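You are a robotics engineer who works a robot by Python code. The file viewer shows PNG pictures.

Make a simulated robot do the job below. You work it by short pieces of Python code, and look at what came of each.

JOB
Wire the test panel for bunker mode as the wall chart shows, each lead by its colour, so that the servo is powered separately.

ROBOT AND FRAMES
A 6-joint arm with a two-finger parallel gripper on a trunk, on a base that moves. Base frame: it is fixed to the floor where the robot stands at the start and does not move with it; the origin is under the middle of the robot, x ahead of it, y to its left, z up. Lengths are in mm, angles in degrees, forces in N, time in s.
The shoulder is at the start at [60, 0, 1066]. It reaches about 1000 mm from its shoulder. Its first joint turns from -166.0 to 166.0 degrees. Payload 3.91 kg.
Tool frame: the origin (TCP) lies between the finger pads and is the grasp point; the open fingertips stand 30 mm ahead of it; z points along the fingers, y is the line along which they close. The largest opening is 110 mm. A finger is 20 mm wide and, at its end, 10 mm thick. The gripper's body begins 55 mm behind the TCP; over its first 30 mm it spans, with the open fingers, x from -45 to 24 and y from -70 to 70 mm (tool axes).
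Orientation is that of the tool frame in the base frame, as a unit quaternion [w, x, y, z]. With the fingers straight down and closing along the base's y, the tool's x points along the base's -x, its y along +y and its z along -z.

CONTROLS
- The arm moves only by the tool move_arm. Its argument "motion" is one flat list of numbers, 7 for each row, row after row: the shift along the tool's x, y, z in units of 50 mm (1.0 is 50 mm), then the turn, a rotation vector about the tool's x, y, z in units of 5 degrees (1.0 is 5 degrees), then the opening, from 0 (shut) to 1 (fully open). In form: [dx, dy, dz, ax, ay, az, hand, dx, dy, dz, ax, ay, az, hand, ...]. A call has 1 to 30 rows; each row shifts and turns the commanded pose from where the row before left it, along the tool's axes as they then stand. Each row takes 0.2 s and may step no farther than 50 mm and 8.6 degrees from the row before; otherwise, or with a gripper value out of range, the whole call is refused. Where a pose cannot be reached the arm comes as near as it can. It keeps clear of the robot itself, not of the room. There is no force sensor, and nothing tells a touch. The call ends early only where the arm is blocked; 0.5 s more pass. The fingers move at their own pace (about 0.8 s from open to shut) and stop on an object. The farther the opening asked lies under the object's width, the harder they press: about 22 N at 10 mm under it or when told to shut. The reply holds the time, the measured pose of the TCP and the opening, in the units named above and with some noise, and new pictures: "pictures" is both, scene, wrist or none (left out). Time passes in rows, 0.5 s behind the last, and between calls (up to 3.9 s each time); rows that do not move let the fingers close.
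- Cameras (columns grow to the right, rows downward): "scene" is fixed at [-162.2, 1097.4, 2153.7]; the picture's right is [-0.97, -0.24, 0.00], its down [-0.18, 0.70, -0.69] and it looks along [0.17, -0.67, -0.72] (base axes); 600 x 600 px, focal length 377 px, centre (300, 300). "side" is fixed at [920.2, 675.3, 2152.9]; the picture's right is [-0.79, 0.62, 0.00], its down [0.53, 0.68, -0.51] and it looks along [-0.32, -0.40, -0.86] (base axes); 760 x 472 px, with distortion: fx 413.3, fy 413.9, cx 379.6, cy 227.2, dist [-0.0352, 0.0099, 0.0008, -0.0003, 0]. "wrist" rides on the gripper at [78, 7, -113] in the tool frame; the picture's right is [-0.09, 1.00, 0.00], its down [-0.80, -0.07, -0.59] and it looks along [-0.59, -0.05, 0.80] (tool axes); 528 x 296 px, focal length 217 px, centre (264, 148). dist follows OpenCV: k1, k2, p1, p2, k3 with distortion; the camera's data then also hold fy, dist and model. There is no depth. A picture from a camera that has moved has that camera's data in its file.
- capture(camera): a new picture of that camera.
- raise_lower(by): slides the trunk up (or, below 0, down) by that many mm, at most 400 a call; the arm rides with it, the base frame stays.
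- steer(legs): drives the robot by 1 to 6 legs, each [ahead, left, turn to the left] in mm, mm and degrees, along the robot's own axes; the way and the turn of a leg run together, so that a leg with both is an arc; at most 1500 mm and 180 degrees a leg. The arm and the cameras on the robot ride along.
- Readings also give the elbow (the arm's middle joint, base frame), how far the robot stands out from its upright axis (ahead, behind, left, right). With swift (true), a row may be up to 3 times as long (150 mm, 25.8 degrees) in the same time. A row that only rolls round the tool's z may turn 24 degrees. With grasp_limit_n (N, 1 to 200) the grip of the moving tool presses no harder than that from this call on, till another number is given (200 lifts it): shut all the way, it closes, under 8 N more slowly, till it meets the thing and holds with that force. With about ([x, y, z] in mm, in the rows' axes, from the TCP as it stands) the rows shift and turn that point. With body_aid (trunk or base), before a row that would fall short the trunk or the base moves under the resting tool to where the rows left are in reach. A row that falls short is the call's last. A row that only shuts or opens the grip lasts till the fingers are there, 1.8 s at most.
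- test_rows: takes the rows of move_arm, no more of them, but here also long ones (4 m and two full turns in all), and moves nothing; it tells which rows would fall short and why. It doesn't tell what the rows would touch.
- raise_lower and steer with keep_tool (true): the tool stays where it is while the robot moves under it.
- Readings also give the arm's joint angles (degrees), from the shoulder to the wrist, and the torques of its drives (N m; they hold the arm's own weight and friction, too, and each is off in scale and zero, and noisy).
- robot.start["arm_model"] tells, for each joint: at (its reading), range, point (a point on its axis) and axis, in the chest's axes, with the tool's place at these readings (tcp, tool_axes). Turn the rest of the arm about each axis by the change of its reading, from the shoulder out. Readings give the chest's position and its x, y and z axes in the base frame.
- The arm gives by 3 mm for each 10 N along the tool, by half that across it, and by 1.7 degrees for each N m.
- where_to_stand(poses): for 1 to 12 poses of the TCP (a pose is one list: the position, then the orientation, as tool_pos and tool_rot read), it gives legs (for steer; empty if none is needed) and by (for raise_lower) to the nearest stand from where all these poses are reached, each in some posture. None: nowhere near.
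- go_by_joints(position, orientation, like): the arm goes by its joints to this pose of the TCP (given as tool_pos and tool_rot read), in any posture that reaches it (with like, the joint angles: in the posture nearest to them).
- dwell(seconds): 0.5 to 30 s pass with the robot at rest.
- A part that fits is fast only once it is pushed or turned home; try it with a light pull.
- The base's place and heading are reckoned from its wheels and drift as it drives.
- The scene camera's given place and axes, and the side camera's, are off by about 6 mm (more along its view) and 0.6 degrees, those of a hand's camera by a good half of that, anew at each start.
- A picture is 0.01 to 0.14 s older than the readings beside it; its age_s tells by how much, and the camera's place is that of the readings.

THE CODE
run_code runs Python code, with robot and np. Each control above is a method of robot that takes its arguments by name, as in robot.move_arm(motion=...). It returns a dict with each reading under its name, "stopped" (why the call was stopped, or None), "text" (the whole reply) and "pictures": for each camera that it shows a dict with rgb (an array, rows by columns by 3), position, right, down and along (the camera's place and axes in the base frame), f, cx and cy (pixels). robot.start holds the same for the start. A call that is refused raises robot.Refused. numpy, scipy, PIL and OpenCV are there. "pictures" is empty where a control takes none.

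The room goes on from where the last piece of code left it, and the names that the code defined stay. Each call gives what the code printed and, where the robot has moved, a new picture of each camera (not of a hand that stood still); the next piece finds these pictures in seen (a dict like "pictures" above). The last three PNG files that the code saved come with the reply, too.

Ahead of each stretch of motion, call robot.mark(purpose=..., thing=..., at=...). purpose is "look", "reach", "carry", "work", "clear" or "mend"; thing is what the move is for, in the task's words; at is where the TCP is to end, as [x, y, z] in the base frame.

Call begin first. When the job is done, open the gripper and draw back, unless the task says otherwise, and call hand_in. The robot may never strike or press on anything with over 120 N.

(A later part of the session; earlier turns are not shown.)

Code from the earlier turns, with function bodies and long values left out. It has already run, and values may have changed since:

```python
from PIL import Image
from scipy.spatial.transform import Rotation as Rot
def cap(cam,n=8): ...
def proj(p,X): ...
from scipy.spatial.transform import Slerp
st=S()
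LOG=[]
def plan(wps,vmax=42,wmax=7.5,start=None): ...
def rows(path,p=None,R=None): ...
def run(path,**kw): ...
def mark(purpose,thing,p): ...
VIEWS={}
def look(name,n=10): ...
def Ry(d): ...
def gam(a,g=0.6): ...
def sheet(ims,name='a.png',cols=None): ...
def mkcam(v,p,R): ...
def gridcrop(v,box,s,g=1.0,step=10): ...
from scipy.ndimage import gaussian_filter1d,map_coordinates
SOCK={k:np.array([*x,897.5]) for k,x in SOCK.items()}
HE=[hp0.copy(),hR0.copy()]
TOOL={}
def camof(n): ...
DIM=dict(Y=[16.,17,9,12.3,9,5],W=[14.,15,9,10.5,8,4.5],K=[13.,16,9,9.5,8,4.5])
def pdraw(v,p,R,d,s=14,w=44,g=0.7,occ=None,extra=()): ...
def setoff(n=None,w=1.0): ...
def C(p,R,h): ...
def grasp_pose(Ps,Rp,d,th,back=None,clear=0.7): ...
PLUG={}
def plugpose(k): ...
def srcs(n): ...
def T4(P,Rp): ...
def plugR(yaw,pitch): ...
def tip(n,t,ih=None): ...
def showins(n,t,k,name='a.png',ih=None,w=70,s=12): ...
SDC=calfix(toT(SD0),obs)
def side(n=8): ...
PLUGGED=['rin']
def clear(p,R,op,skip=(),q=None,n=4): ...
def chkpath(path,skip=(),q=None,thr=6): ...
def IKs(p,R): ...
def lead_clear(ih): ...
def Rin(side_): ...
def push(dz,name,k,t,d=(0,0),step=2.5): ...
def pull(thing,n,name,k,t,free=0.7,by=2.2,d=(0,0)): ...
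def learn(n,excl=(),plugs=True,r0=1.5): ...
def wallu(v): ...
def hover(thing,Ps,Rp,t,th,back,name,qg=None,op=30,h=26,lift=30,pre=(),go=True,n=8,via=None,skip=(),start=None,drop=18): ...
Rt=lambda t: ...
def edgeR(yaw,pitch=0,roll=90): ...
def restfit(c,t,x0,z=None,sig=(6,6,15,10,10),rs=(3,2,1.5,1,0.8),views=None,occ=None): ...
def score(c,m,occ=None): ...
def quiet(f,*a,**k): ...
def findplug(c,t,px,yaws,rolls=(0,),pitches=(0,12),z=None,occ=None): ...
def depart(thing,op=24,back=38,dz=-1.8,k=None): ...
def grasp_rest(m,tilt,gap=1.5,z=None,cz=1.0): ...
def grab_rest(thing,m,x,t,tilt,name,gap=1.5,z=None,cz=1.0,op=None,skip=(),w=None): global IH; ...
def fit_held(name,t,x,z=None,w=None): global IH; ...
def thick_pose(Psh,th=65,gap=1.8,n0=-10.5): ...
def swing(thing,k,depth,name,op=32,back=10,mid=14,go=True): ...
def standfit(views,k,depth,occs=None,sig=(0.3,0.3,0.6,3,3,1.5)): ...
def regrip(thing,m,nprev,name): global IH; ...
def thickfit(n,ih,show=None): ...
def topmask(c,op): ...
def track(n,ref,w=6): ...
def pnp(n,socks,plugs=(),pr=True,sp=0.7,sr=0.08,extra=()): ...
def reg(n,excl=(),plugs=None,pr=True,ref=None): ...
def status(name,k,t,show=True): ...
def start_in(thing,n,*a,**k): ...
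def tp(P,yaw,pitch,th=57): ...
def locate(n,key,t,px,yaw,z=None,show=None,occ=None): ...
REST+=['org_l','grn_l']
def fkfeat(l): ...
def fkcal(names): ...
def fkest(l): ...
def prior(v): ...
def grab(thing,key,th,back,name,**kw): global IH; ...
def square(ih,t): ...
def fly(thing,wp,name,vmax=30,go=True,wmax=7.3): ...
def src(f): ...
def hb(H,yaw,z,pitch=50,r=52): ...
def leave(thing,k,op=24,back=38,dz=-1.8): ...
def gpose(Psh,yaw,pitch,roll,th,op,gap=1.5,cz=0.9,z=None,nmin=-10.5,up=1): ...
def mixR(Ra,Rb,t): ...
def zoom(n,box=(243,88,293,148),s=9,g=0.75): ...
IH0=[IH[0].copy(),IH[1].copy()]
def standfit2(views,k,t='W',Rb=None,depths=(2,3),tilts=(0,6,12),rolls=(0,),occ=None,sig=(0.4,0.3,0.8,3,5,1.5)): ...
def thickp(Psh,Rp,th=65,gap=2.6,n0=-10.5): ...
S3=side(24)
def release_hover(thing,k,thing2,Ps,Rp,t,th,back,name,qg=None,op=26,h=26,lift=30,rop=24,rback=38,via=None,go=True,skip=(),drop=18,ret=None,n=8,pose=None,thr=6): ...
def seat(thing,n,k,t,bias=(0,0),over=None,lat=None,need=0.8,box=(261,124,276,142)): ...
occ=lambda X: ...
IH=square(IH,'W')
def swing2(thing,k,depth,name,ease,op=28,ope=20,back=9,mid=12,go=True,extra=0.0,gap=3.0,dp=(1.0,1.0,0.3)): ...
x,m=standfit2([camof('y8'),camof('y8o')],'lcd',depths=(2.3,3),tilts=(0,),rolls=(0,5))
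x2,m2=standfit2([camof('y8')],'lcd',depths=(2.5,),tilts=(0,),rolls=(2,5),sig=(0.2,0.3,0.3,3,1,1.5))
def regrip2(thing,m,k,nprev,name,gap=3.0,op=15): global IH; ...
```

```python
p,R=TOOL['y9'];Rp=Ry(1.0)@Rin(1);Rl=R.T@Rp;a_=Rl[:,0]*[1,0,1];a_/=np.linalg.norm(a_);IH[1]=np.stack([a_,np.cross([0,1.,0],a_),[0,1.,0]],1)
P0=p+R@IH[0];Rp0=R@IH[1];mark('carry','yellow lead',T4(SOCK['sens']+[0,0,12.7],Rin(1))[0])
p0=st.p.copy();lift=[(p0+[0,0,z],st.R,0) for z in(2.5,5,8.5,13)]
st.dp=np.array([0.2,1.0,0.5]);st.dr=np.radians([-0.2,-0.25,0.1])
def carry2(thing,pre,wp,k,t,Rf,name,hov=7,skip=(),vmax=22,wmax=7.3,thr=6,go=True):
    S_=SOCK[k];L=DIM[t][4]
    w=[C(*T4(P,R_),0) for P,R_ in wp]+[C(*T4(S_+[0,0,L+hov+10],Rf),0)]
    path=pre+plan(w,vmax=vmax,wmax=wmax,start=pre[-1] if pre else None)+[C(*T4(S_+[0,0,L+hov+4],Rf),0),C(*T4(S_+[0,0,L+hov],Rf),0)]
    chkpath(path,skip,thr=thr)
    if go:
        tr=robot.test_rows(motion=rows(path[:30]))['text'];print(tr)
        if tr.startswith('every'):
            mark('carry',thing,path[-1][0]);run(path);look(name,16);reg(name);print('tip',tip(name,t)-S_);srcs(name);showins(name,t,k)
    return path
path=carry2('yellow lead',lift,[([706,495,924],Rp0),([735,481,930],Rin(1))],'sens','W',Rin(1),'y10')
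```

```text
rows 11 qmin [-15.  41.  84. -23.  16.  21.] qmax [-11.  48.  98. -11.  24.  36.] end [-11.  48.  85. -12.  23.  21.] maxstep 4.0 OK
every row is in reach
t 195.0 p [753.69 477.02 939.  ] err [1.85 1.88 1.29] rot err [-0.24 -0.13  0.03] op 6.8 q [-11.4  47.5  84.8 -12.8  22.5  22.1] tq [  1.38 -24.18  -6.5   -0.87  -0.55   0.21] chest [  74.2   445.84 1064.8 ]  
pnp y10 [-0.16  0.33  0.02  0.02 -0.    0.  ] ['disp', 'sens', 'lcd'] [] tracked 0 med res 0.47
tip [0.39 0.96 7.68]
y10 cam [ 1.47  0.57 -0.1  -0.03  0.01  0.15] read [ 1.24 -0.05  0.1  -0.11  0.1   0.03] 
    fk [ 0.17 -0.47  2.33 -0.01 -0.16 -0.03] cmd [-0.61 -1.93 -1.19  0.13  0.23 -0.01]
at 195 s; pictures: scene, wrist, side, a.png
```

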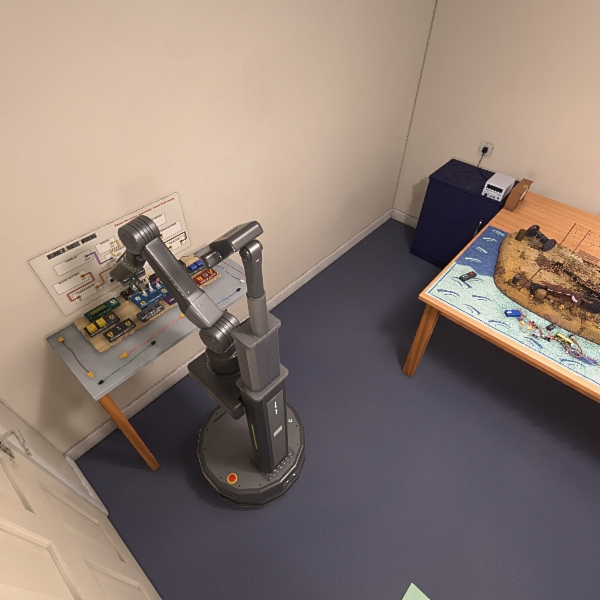

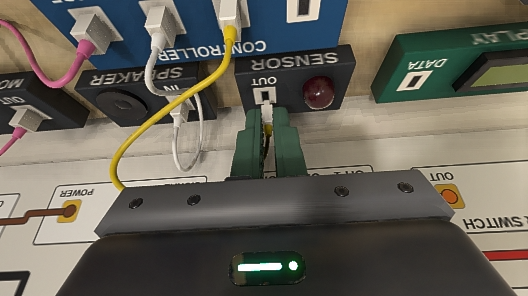

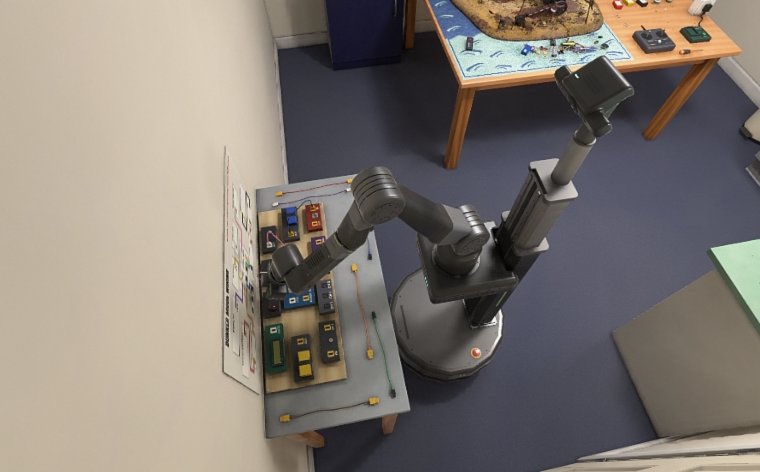

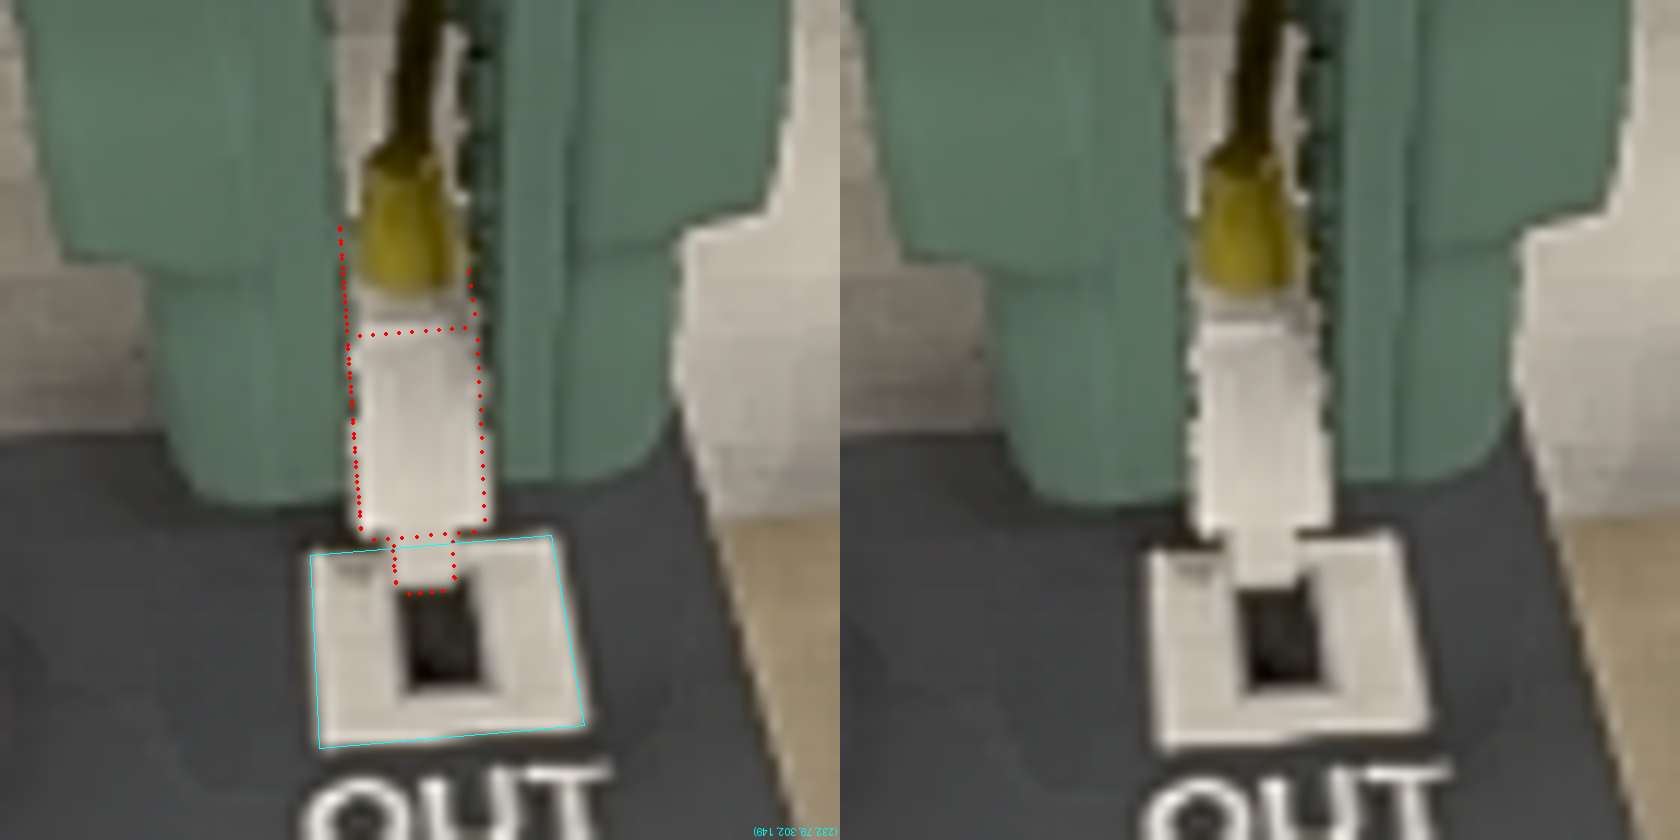

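```python
def prof(n,t='W',lo=-30,hi=-8):
    c=mkcam(VIEWS[n],*HE);s_=np.arange(lo,hi,0.1);P=IH[0]+np.outer(s_,IH[1][:,0]);up=max((IH[1][:,1],IH[1][:,2],-IH[1][:,1],-IH[1][:,2]),key=lambda d:d[0]);uv=proj(c,P+2*up)
    im=VIEWS[n]['rgb'].astype(float);return np.mean([np.stack([map_coordinates(im[...,k],[uv[:,1]-.5,uv[:,0]+dx-.5],order=1) for k in range(3)],1) for dx in(-1,0,1)],0)
def slip(a,b):
    g=lambda n:np.abs(gaussian_filter1d(np.log(prof(n,lo=-40,hi=2)+8),5,axis=0,order=1)).sum(1);A,B_=g(a),g(b);i0,i1=100,330
    cc=[np.corrcoef(A[i0:i1],B_[i0+k:i1+k])[0,1] for k in range(-70,71)];k=int(np.argmax(cc));return round((k-70)*0.1,1),round(cc[k],2),round(cc[70],2)
print(slip('y9','y10'));ihs=IH;IH=IH0;print(slip('w8','w8a'),slip('w8a','w8b'),slip('w7','w8'));IH=ihs
def seat(thing,n,k,t,bias=(0,0),over=None,lat=None,need=0.8):
    """start the tongue, then press home if it has entered"""
    L=DIM[t][4];p,R=TOOL[n];free=(p-st.p)[2];st.free=free
    e=start_in(thing,n,k,t,n+'a',bias,depth=3.8);s_=slip(n,n+'a');print('plug in hand',s_)
    if abs(s_[0])>1.0:print('SLIPPED?');return False
    if e[2]>-need:print('NOT IN');return False
    p,R=TOOL[n+'a'];lag=(p-st.p)[2]-free;over=over or (6.5 if t=='Y' else 6.0)
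    zt=st.R[:2,2]/np.linalg.norm(st.R[:2,2]);d=0.5*zt if lat is None else lat
    e=push(L+e[2]+over-lag,n+'b',k,t,d=d);s_=slip(n+'a',n+'b');print('plug in hand',s_)
    if e[2]>-L+0.35 or abs(s_[0])>0.8:print('NOT HOME');return False
    e2=pull(thing,n+'b',n+'c',k,t,free=free,by=2.0,d=-np.array(d))
    if e2[2]<-L+0.45 and e2[2]<e[2]+0.5:PLUGGED.append(k);print('HOME');st.ref=None;return True
    print('LOOSE?');return False
```

```text
(-0.1, np.float64(0.78), np.float64(0.78))
(-5.1, np.float64(0.41), np.float64(-0.23)) (0.0, np.float64(0.99), np.float64(0.99)) (-0.1, np.float64(0.45), np.float64(0.43))
at 195 s; pictures: none, as the robot has not moved
```

```python
seat('yellow lead','y10','sens','W')
```

```text
t 196.3 p [753.6  476.97 930.  ] err [2.15 2.79 3.77] rot err [-0.15 -0.48  0.02] op 6.8 q [-11.3  48.5  85.2 -13.5  21.   22.6] tq [  1.46 -21.2   -4.92  -0.58   0.01   0.16] chest [  73.74  446.28 1066.  ]  
pnp y10a [-0.38 -0.06 -0.28  0.09 -0.01 -0.02] ['disp'] [] tracked 16 med res 0.18
tip [ 0.2  -0.16 -2.03] lag [0.66 1.69 2.91]
plug in hand (0.1, np.float64(0.9), np.float64(0.88))
t 197.3 p [752.16 477.34 925.9 ] err [0.21 3.16 7.62] rot err [-0.02 -0.68  0.17] op 6.8 q [-11.3  49.1  85.3 -14.   20.3  23.2] tq [  1.37 -16.04  -2.51  -0.36   0.31   0.25] chest [  73.71  445.92 1066.2 ]  
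pnp y10b [-0.3   0.04  0.29  0.01  0.    0.01] ['disp'] [] tracked 14 med res 0.04
tip [ 0.24 -0.07 -6.17] lag [0.14 1.8  6.71]
plug in hand (0.0, np.float64(0.98), np.float64(0.98))
t 197.9 p [752.48 477.4  926.  ] err [1.02 3.21 0.2 ] rot err [-0.11  0.02 -0.16] op 6.8 q [-11.3  48.9  85.  -13.3  21.1  22.5] tq [  1.57 -26.17  -7.32  -0.95  -0.52   0.18] chest [  74.23  446.65 1065.9 ]  
pnp y10c [-0.19 -0.32  0.07  0.01 -0.01  0.  ] ['disp'] [] tracked 14 med res 0.05
tip [ 0.06 -0.08 -6.15] lag [ 0.81  1.82 -0.69]
panel (array([-0.12, -0.25]), 0.99) plug (array([0.  , 0.12]), 0.99)
HOME
at 198 s; pictures: scene, wrist, side, a.png
```

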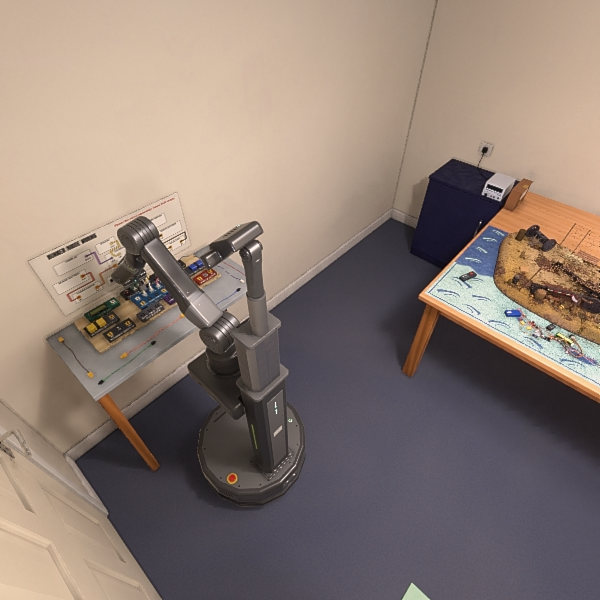

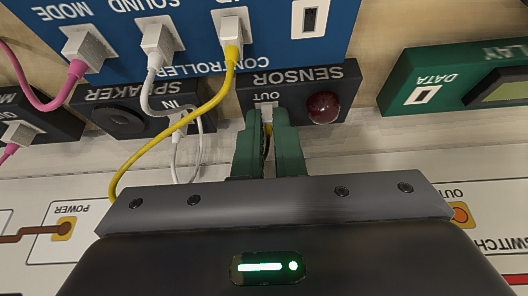

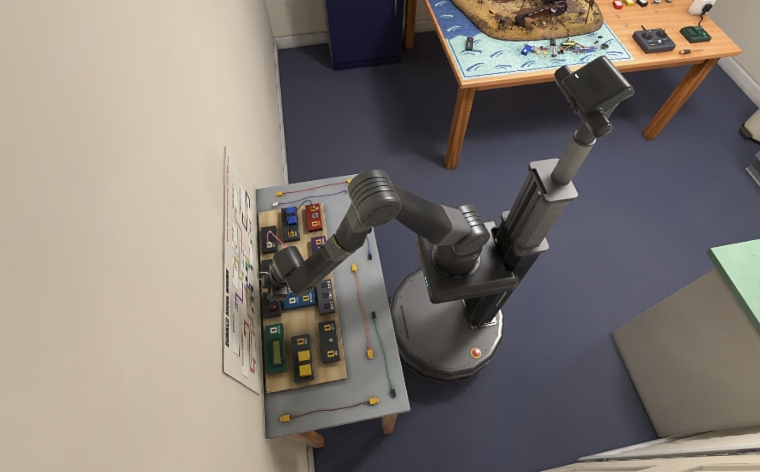

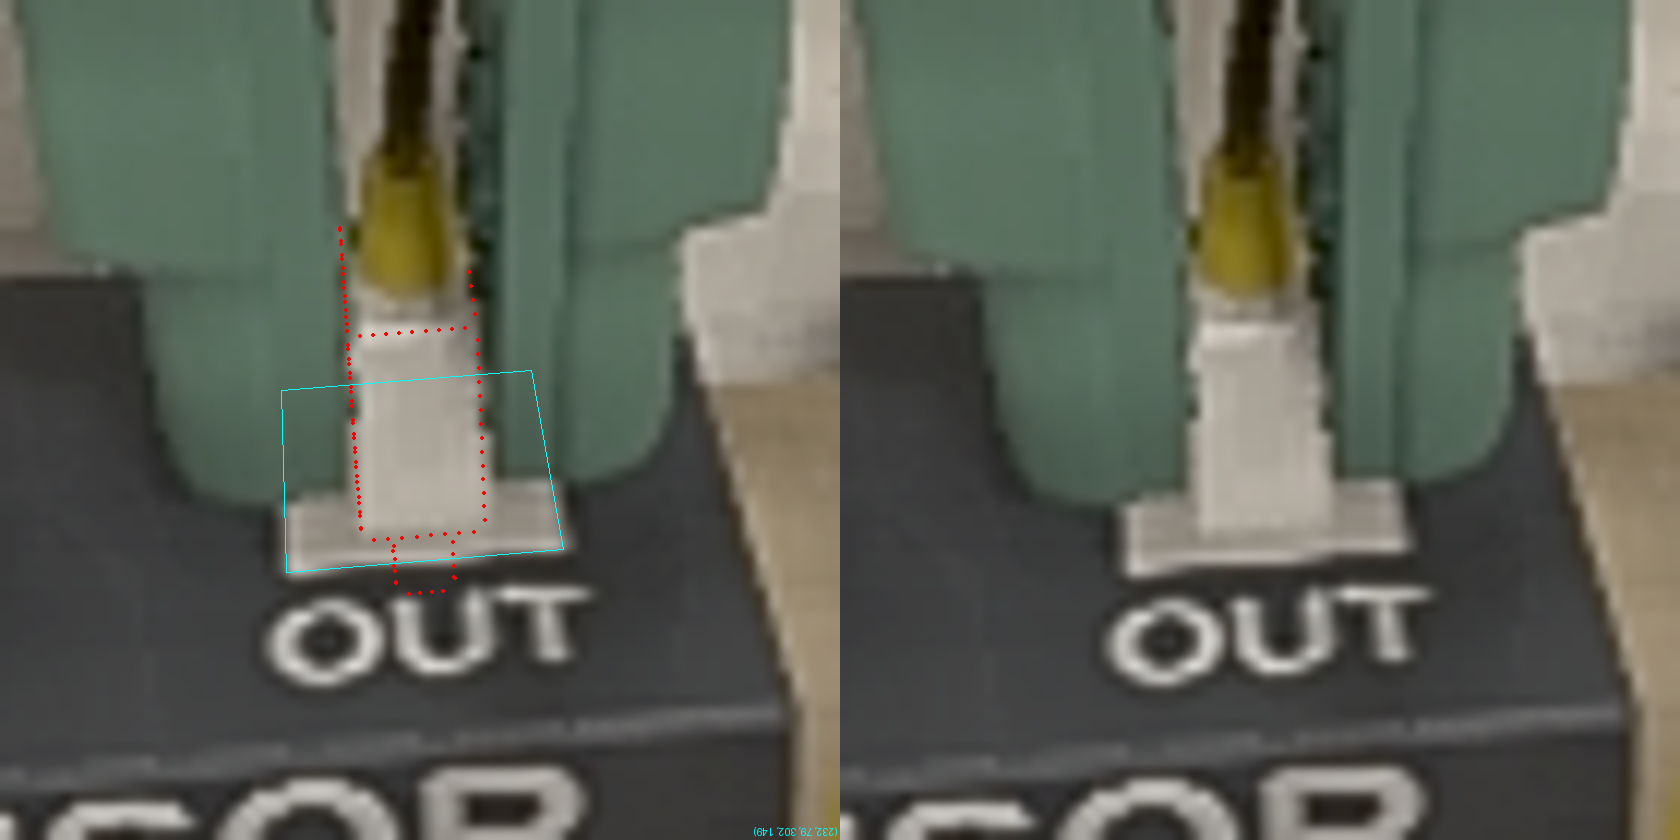

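```python
st.dp=np.array([0.8,0.8,0.3]);st.dr=np.radians([-0.1,-0.2,0.0])
Ps,Rp,d=plugpose('pur_n')
for th in(50,53,56):
    pg,Rg=grasp_pose(Ps,Rp,d,th);s_=IKs(pg,Rg);print(th,[q.round() for q in s_],clear(pg,Rg,22,q=s_[0]))
args=('yellow lead','sens','purple lead',Ps,Rp,'W',54,13.4,'p1')
kw=dict(op=24,rop=17,ret=[[-5,0,12],[-15,0,34],[-28,0,66]],via=[-45,15,95],drop=40,n=8,thr=5)
path=release_hover(*args,**kw,go=False);print(np.array([x[0] for x in path]).round())
```

```text
50 [array([ 29.,  65.,  70., -24.,  90., -22.]), array([ 39.,  64.,  62., 148., -94., 146.])] [(0.8, 'fing', 'table'), (28.6, 'motor', 'table'), (32.3, 'motor', 'board'), (35.4, 'motor', 'reg')]
53 [array([ 28.,  67.,  68., -25.,  93., -22.]), array([ 39.,  66.,  60., 147., -97., 146.])] [(0.8, 'fing', 'table'), (24.0, 'motor', 'table'), (29.6, 'motor', 'board'), (29.7, 'arm', 'panel')]
56 [array([ 28.,  68.,  67., -26.,  96., -22.]), array([  38.,   67.,   59.,  146., -100.,  146.])] [(0.8, 'fing', 'table'), (19.3, 'motor', 'table'), (19.4, 'arm', 'panel'), (27.1, 'body', 'Brin')]
postures [array([ 28.,  65.,  68., -25.,  96., -23.]), array([  39.,   64.,   60.,  146., -100.,  145.])] grasp clearance [(0.8, 'fing', 'table'), (22.4, 'motor', 'table'), (28.8, 'motor', 'board'), (30.2, 'body', 'Brin')]
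rows 19 qmin [-12.  29.  68. -26.  21. -24.] qmax [ 28.  65.  90. -11.  97.  22.] end [ 28.  65.  68. -25.  96. -23.] maxstep 9.0 OK
  near (0, [(2.4, 'fing', 'sens')])
  near (1, [(2.4, 'fing', 'sens')])
[[ 751.  474.  924.]
 [ 751.  474.  924.]
 [ 746.  474.  936.]
 [ 736.  474.  958.]
 [ 723.  474.  990.]
 [ 706.  460. 1004.]
 [ 677.  436. 1024.]
 [ 648.  409. 1042.]
 [ 619.  379. 1055.]
 [ 591.  346. 1064.]
 [ 565.  311. 1066.]
 [ 542.  275. 1063.]
 [ 522.  238. 1053.]
 [ 506.  201. 1036.]
 [ 493.  165. 1015.]
 [ 484.  129.  991.]
 [ 476.   91.  964.]
 [ 475.   86.  933.]
 [ 475.   86.  912.]]
at 198 s; pictures: none, as the robot has not moved
```

```python
path=release_hover(*args,**kw)
c=camof('p1');ims=[];px=proj(c,Ps-Rp[:,0]*4.6+[0,0,2.6])[0];print(px,PLUG['pur_n']);locate('p1','pur_n','W',px,182,show=ims);srcs('p1')
sheet(ims+[Image.fromarray(gam(VIEWS['p1r']['rgb'],.8)).crop((80,0,380,190)).resize((900,570),Image.BICUBIC)])
```

```text
postures [array([ 28.,  65.,  68., -25.,  96., -23.]), array([  39.,   64.,   60.,  146., -100.,  145.])] grasp clearance [(0.8, 'fing', 'table'), (22.4, 'motor', 'table'), (28.8, 'motor', 'board'), (30.2, 'body', 'Brin')]
rows 19 qmin [-12.  29.  68. -26.  21. -24.] qmax [ 28.  65.  90. -11.  97.  22.] end [ 28.  65.  68. -25.  96. -23.] maxstep 9.0 OK
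  near (0, [(2.4, 'fing', 'sens')])
  near (1, [(2.4, 'fing', 'sens')])
every row is in reach 19
t 199.6 p [725.15 477.3  991.5 ] err [1.69 3.11 1.5 ] rot err [ 0.22 -0.62  0.11] op 17.1 q [-11.9  39.8  88.3 -10.8  26.4  20.4] tq [  1.26 -21.86  -7.44  -0.85  -0.35   0.15] chest [  73.96  446.51 1066.2 ]  
t 203.9 p [477.6   87.22 912.7 ] err [2.44 1.61 0.9 ] rot err [ 0.09 -0.66 -0.01] op 24.1 q [ 28.   64.3  68.7 -25.1  95.5 -22.8] tq [  1.65 -27.42  -5.37  -1.14   0.88   0.17] chest [  73.05  445.24 1066.3 ]  
pnp p1 [ 0.6   0.3   1.2   0.01  0.   -0.02] [] ['pur_n', 'blu_r'] tracked 0 med res 0.23
[267.08 127.7 ] ('W', array([444.2 ,  84.98, 182.58]))
pur_n 0.75 [444.14  85.35 181.77]
p1 cam [ 0.04 -1.08 -0.63 -0.06 -0.05 -0.05] read [-0.56 -1.1  -0.91  0.01 -0.12 -0.02] 
    fk [-0.68  0.18  0.97 -0.1  -0.12  0.13] cmd [-2.99 -2.71 -1.82 -0.08  0.53 -0.01]
at 204 s; pictures: scene, wrist, side, a.png
```

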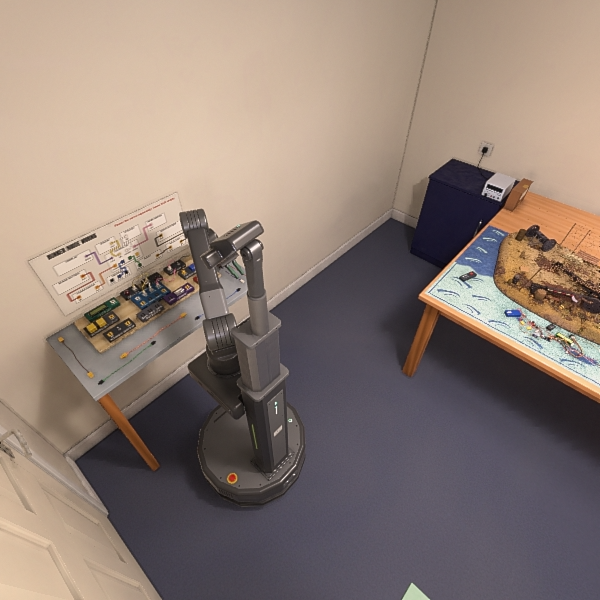

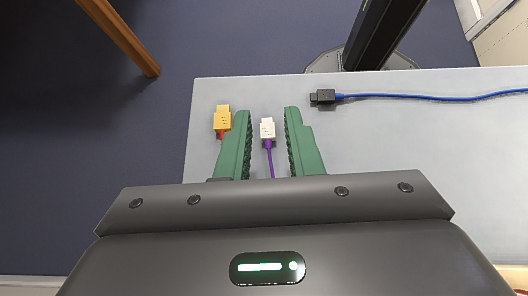

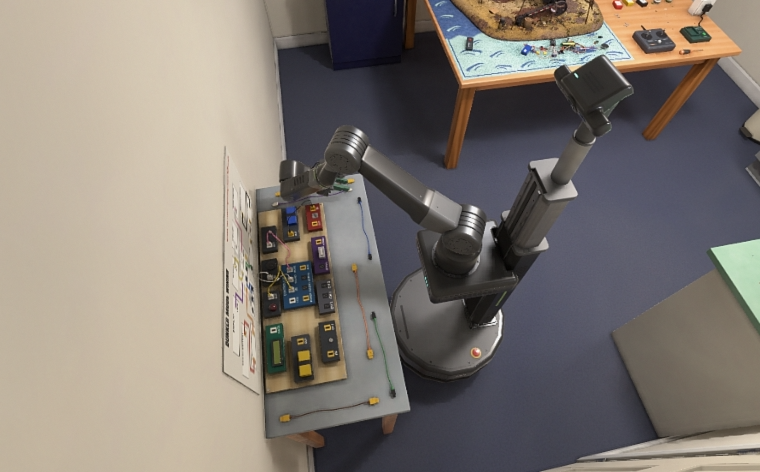

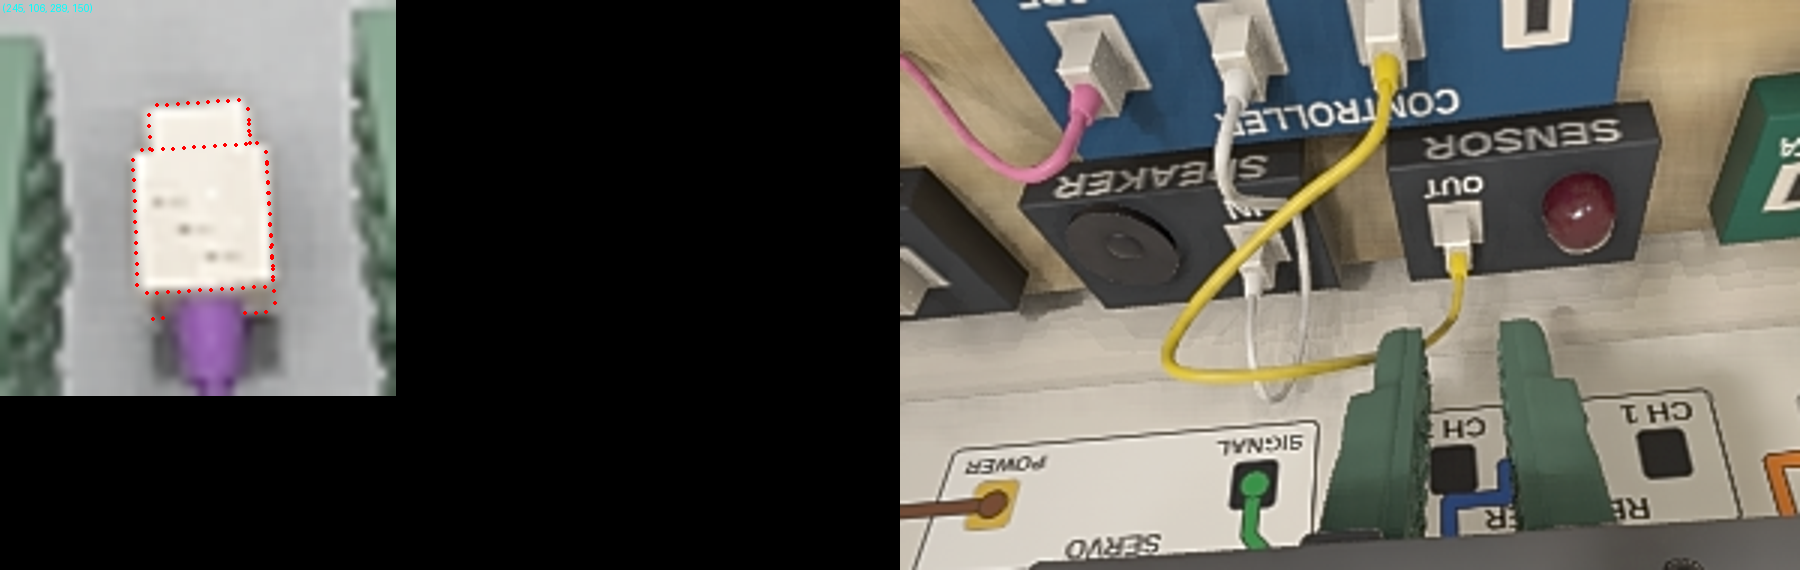

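```python
ims=[];locate('p1','red_n','Y',(222.5,118),180,show=ims);REST.append('red_n');sheet(ims,'b.png');REST.remove('pur_f')
setoff('p1');grab('purple lead','pur_n',54,13.2,'p2',clear_=1.4);IH=square(IH,'W');print(IH)
```

```text
red_n 0.59 [432.24  44.29 181.68]
offset [2.99 2.71 1.82] [ 0.08 -0.53  0.01]
grasp clearance [(1.5, 'fing', 'table'), (23.1, 'motor', 'table'), (30.0, 'motor', 'board'), (30.6, 'body', 'Brin')]
rows 5 qmin [ 29.  66.  68. -25.  94. -22.] qmax [ 29.  68.  68. -25.  95. -22.] end [ 29.  68.  68. -25.  94. -22.] maxstep 2.0 OK
t 205.3 p [474.36  84.15 885.9 ] err [1.63 0.53 0.92] rot err [ 0.13 -0.28  0.13] op 11.8 q [ 28.4  67.4  67.8 -25.1  94.3 -21.6] tq [  1.05 -28.38  -4.95  -1.06   0.76   0.2 ] chest [  73.01  445.1  1066.3 ]  
true-target [-1.03 -0.84 -1.56]
pnp p2 [ 0.89  0.31  1.35 -0.01  0.01 -0.02] [] ['blu_r', 'red_n'] tracked 0 med res 0.2
corner [457.01  85.22   1.32] [-0.14 -0.53 -0.22]
0.7 [444.18  84.49 181.88] [-0.52 -0.3  39.02] [-125.57   -0.04 -179.93] finger over shoulder 1.2148145150599852
fit [ 0.05  0.07 -0.08  2.45 -0.22] +- [0.15 0.07 0.3  0.6  0.39] n [74] rms 0.59
[array([-0.52, -0.3 , 39.02]), array([[ 0.58,  0.  ,  0.81],
       [ 0.  , -1.  ,  0.  ],
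       [ 0.81,  0.  , -0.58]])]
at 205 s; pictures: scene, wrist, side, b.png, a.png
```

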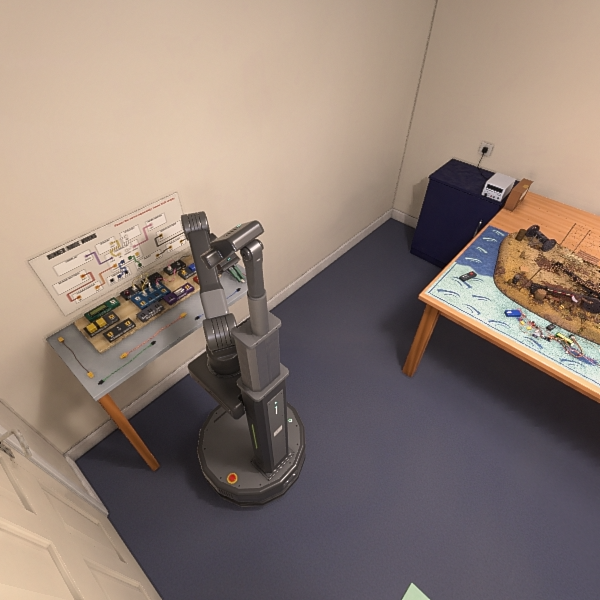

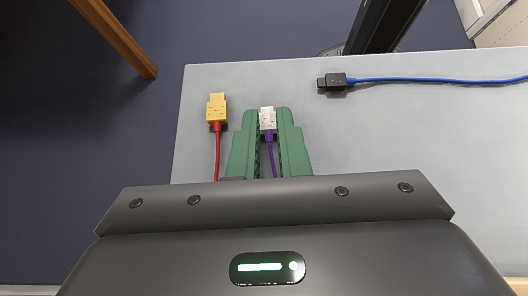

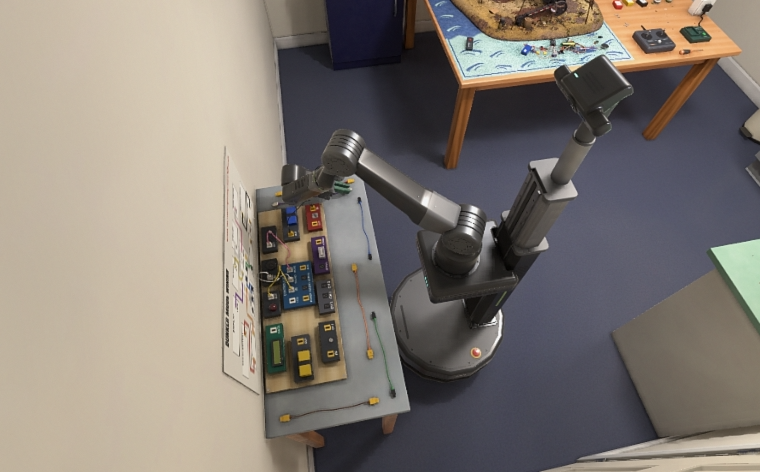

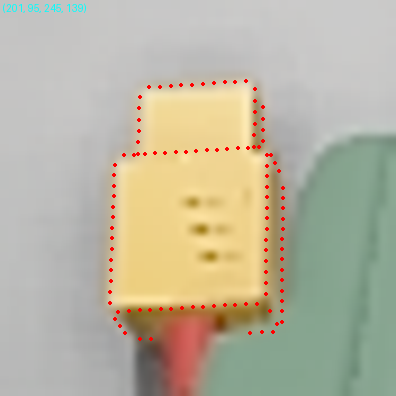

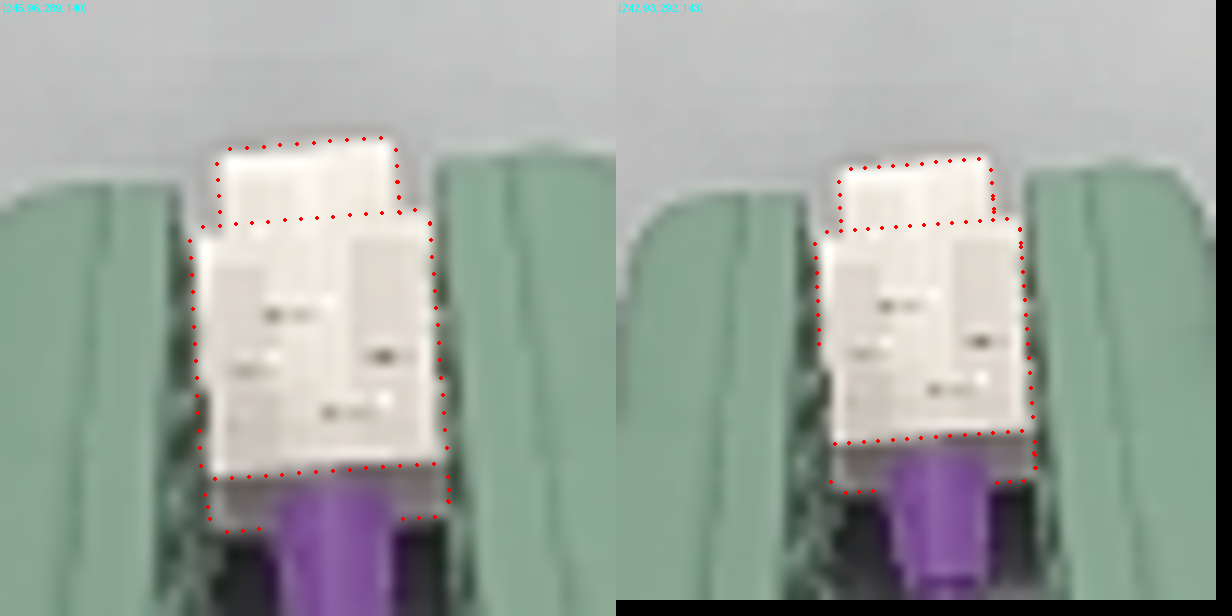

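```python
los=IH[0]-HE[0];los/=np.linalg.norm(los);IH[0]=IH[0]-0.5*los
st.dp=np.array([1.5,1.5,0.0]);st.dr=np.radians([-0.1,-0.2,0.2])
wp=[([444,85,880],plugR(182,2)),([450,86,945],plugR(182,18)),([460,88,1030],plugR(181,36)),([468,92,1105],plugR(178,48)),hb((519,108),168,1140),hb((514,200),142,1142),hb((510,310),112,1135),hb((508,380),92,1118)]
path=fly('purple lead',wp,'p3',vmax=31,wmax=7);reg('p3')
S4=side(8);X=np.array([508,380,900.]);c=camof('p3');a_=proj(c,X)[0];b_=proj(SDC,X)[0];print(a_,b_)
sheet([gridcrop(c,(230,60,310,140),9,g=0.7),gridcrop(S4,(int(b_[0])-30,int(b_[1])-35,int(b_[0])+30,int(b_[1])+25),12,g=0.7)])
```

```text
rows 21 qmin [ -6.  10.  69. -25.  77. -34.] qmax [36. 65. 93.  5. 94. 92.] end [-6. 11. 93.  5. 77. 92.] maxstep 11.0 OK
every row is in reach
t 210.5 p [ 503.6   430.49 1155.4 ] err [-1.46  2.69 -1.08] rot err [ 0.05 -0.22  0.01] op 11.8 q [-6.3 10.5 92.8  4.6 76.3 92.4] tq [  1.3  -10.96  -9.31  -0.92  -0.07   0.14] chest [  73.49  445.69 1065.  ]  
pnp p3 [-0.34 -0.16 -0.27 -0.01  0.03 -0.  ] ['lcd', 'cpow', 'radio', 'cservo', 'aux', 'ch2', 'ch3', 'sig', 'spow'] [] tracked 0 med res 0.22
[269.53  93.12] [344.56 255.89]
at 211 s; pictures: scene, wrist, side, a.png
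```

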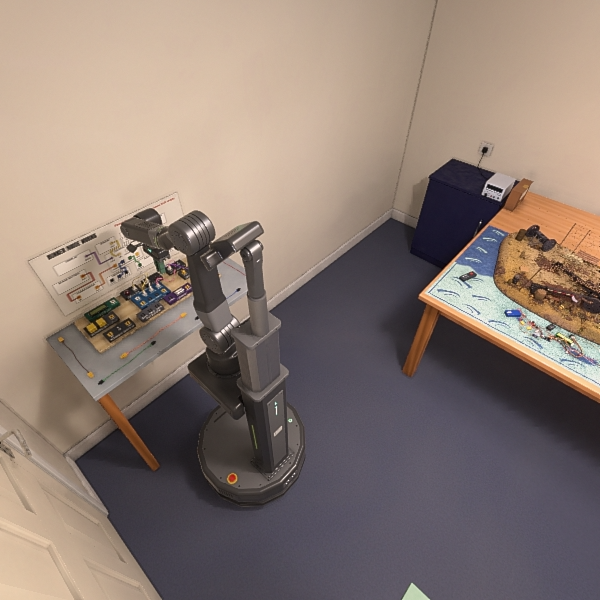

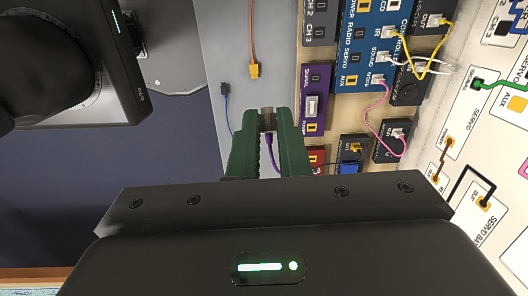

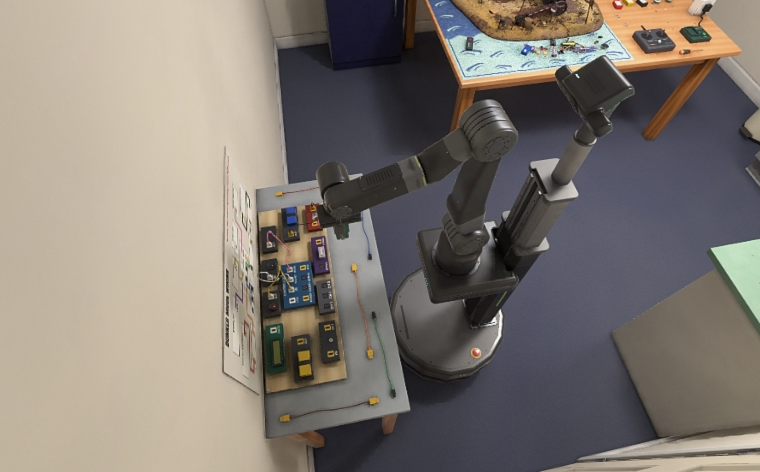

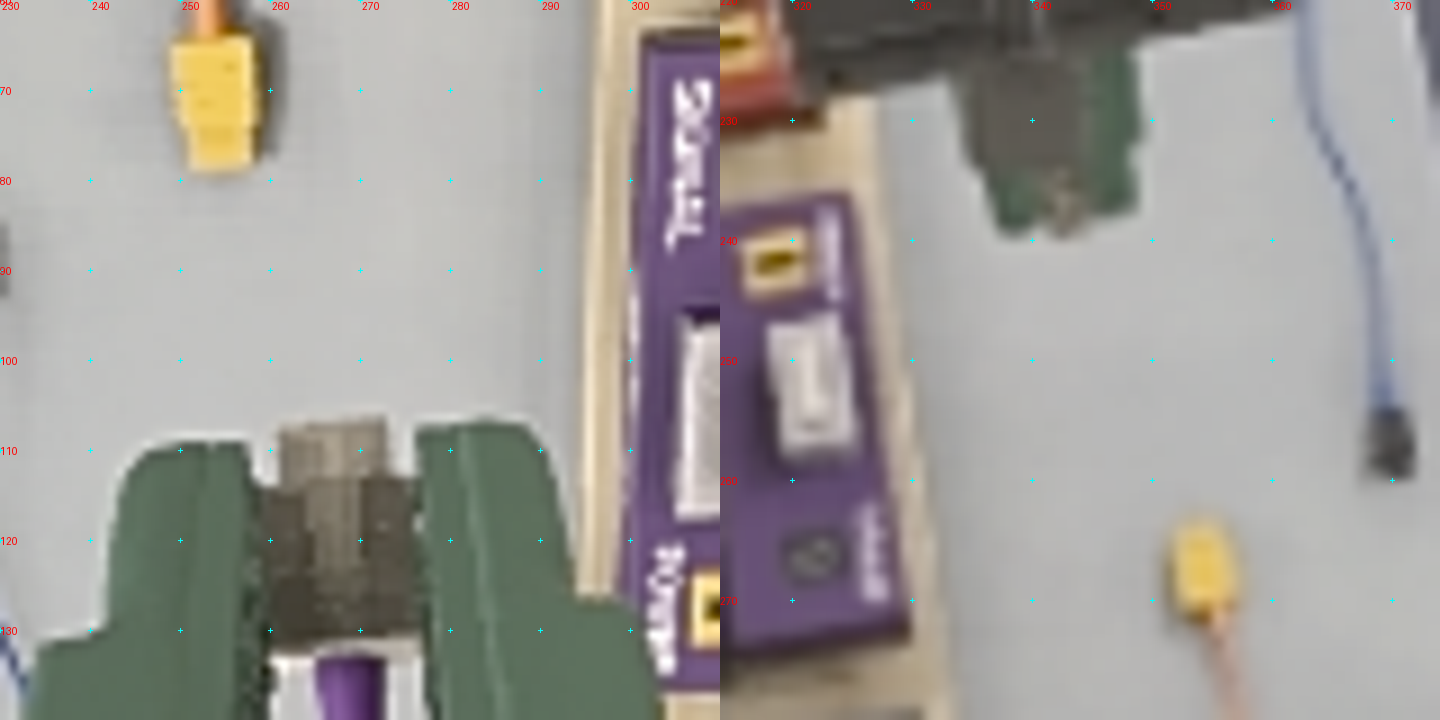

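```python
look('p3b',16);S4=side(16);sc_=cap('scene',24)
sheet([gridcrop(S4,(290,170,390,280),8,g=0.7),gridcrop(sc_,(150,235,250,345),8,g=0.7)])
sheet([gridcrop(camof('p3b'),(200,60,360,200),7,g=0.7)],'b.png')
```

```text
at 211 s; pictures: a.png, b.png
```

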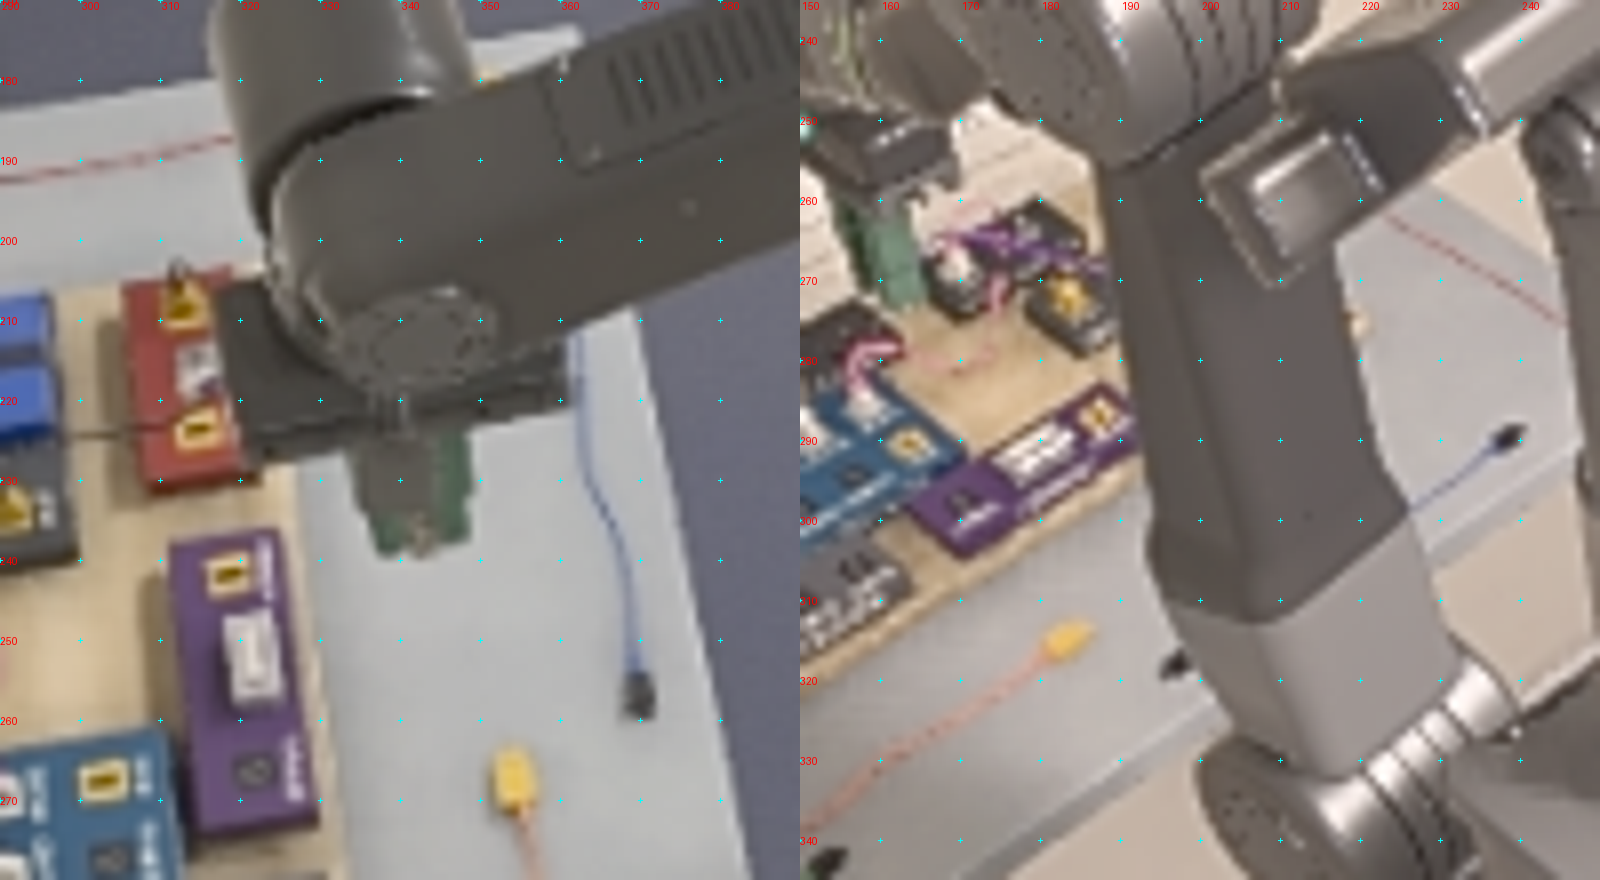

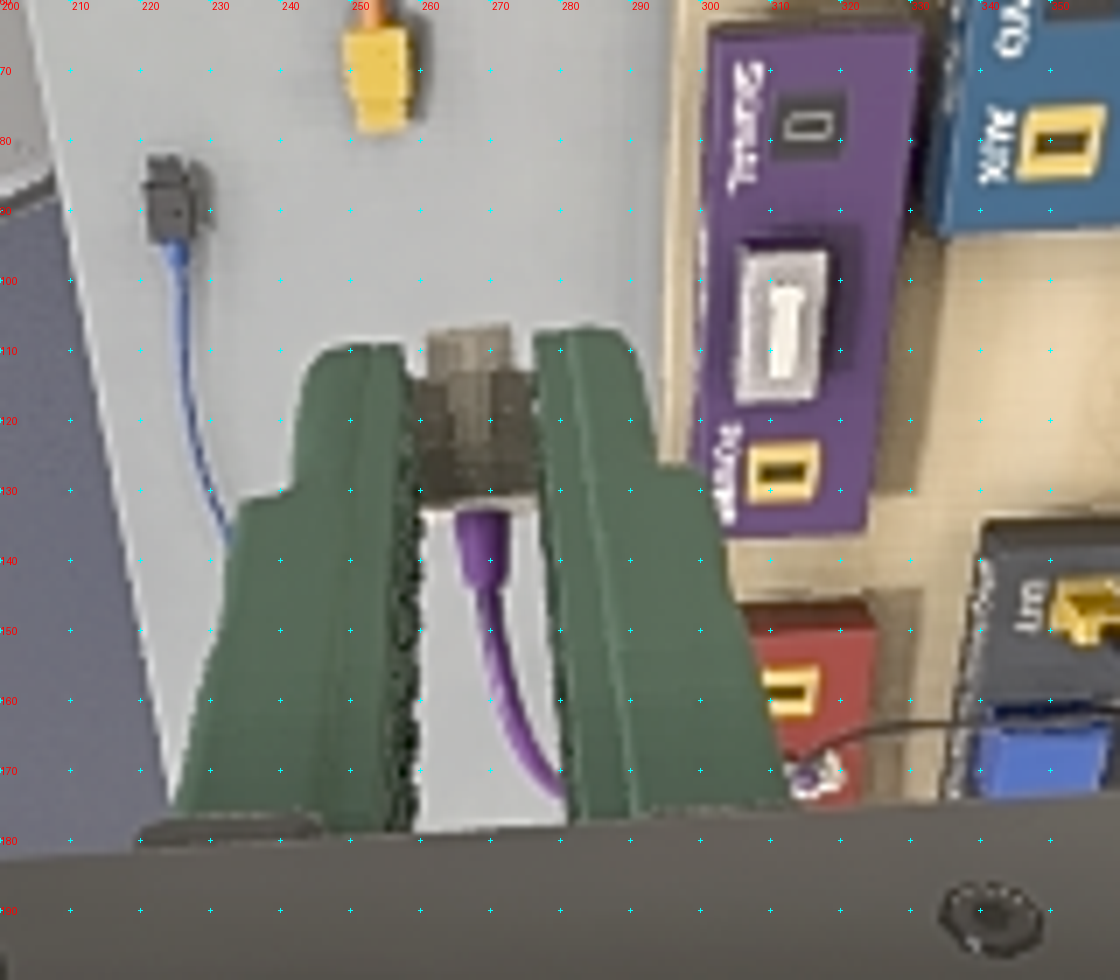

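```python
look('p3c',60);reg('p3c');S4=side(40)
sheet([gridcrop(camof('p3c'),(295,125,415,185),14,g=0.7)])
sheet([gridcrop(S4,(270,190,335,245),14,g=0.7),gridcrop(S3,(270,190,335,245),14,g=0.7)],'b.png')
sheet([gridcrop(sc_,(155,250,225,300),14,g=0.7)],'c.png')
print(LOG[-1]['tq'],[l['tq'] for l in LOG[-12:-1] if l['p'][2]>1080])
```

```text
pnp p3c [-0.3  -0.18 -0.23 -0.02  0.03 -0.  ] ['lcd', 'cpow', 'radio', 'cservo', 'aux', 'ch2', 'ch3', 'sig', 'spow'] [] tracked 0 med res 0.28
[  1.3  -10.96  -9.31  -0.92  -0.07   0.14] []
at 211 s; pictures: a.png, b.png, c.png
```

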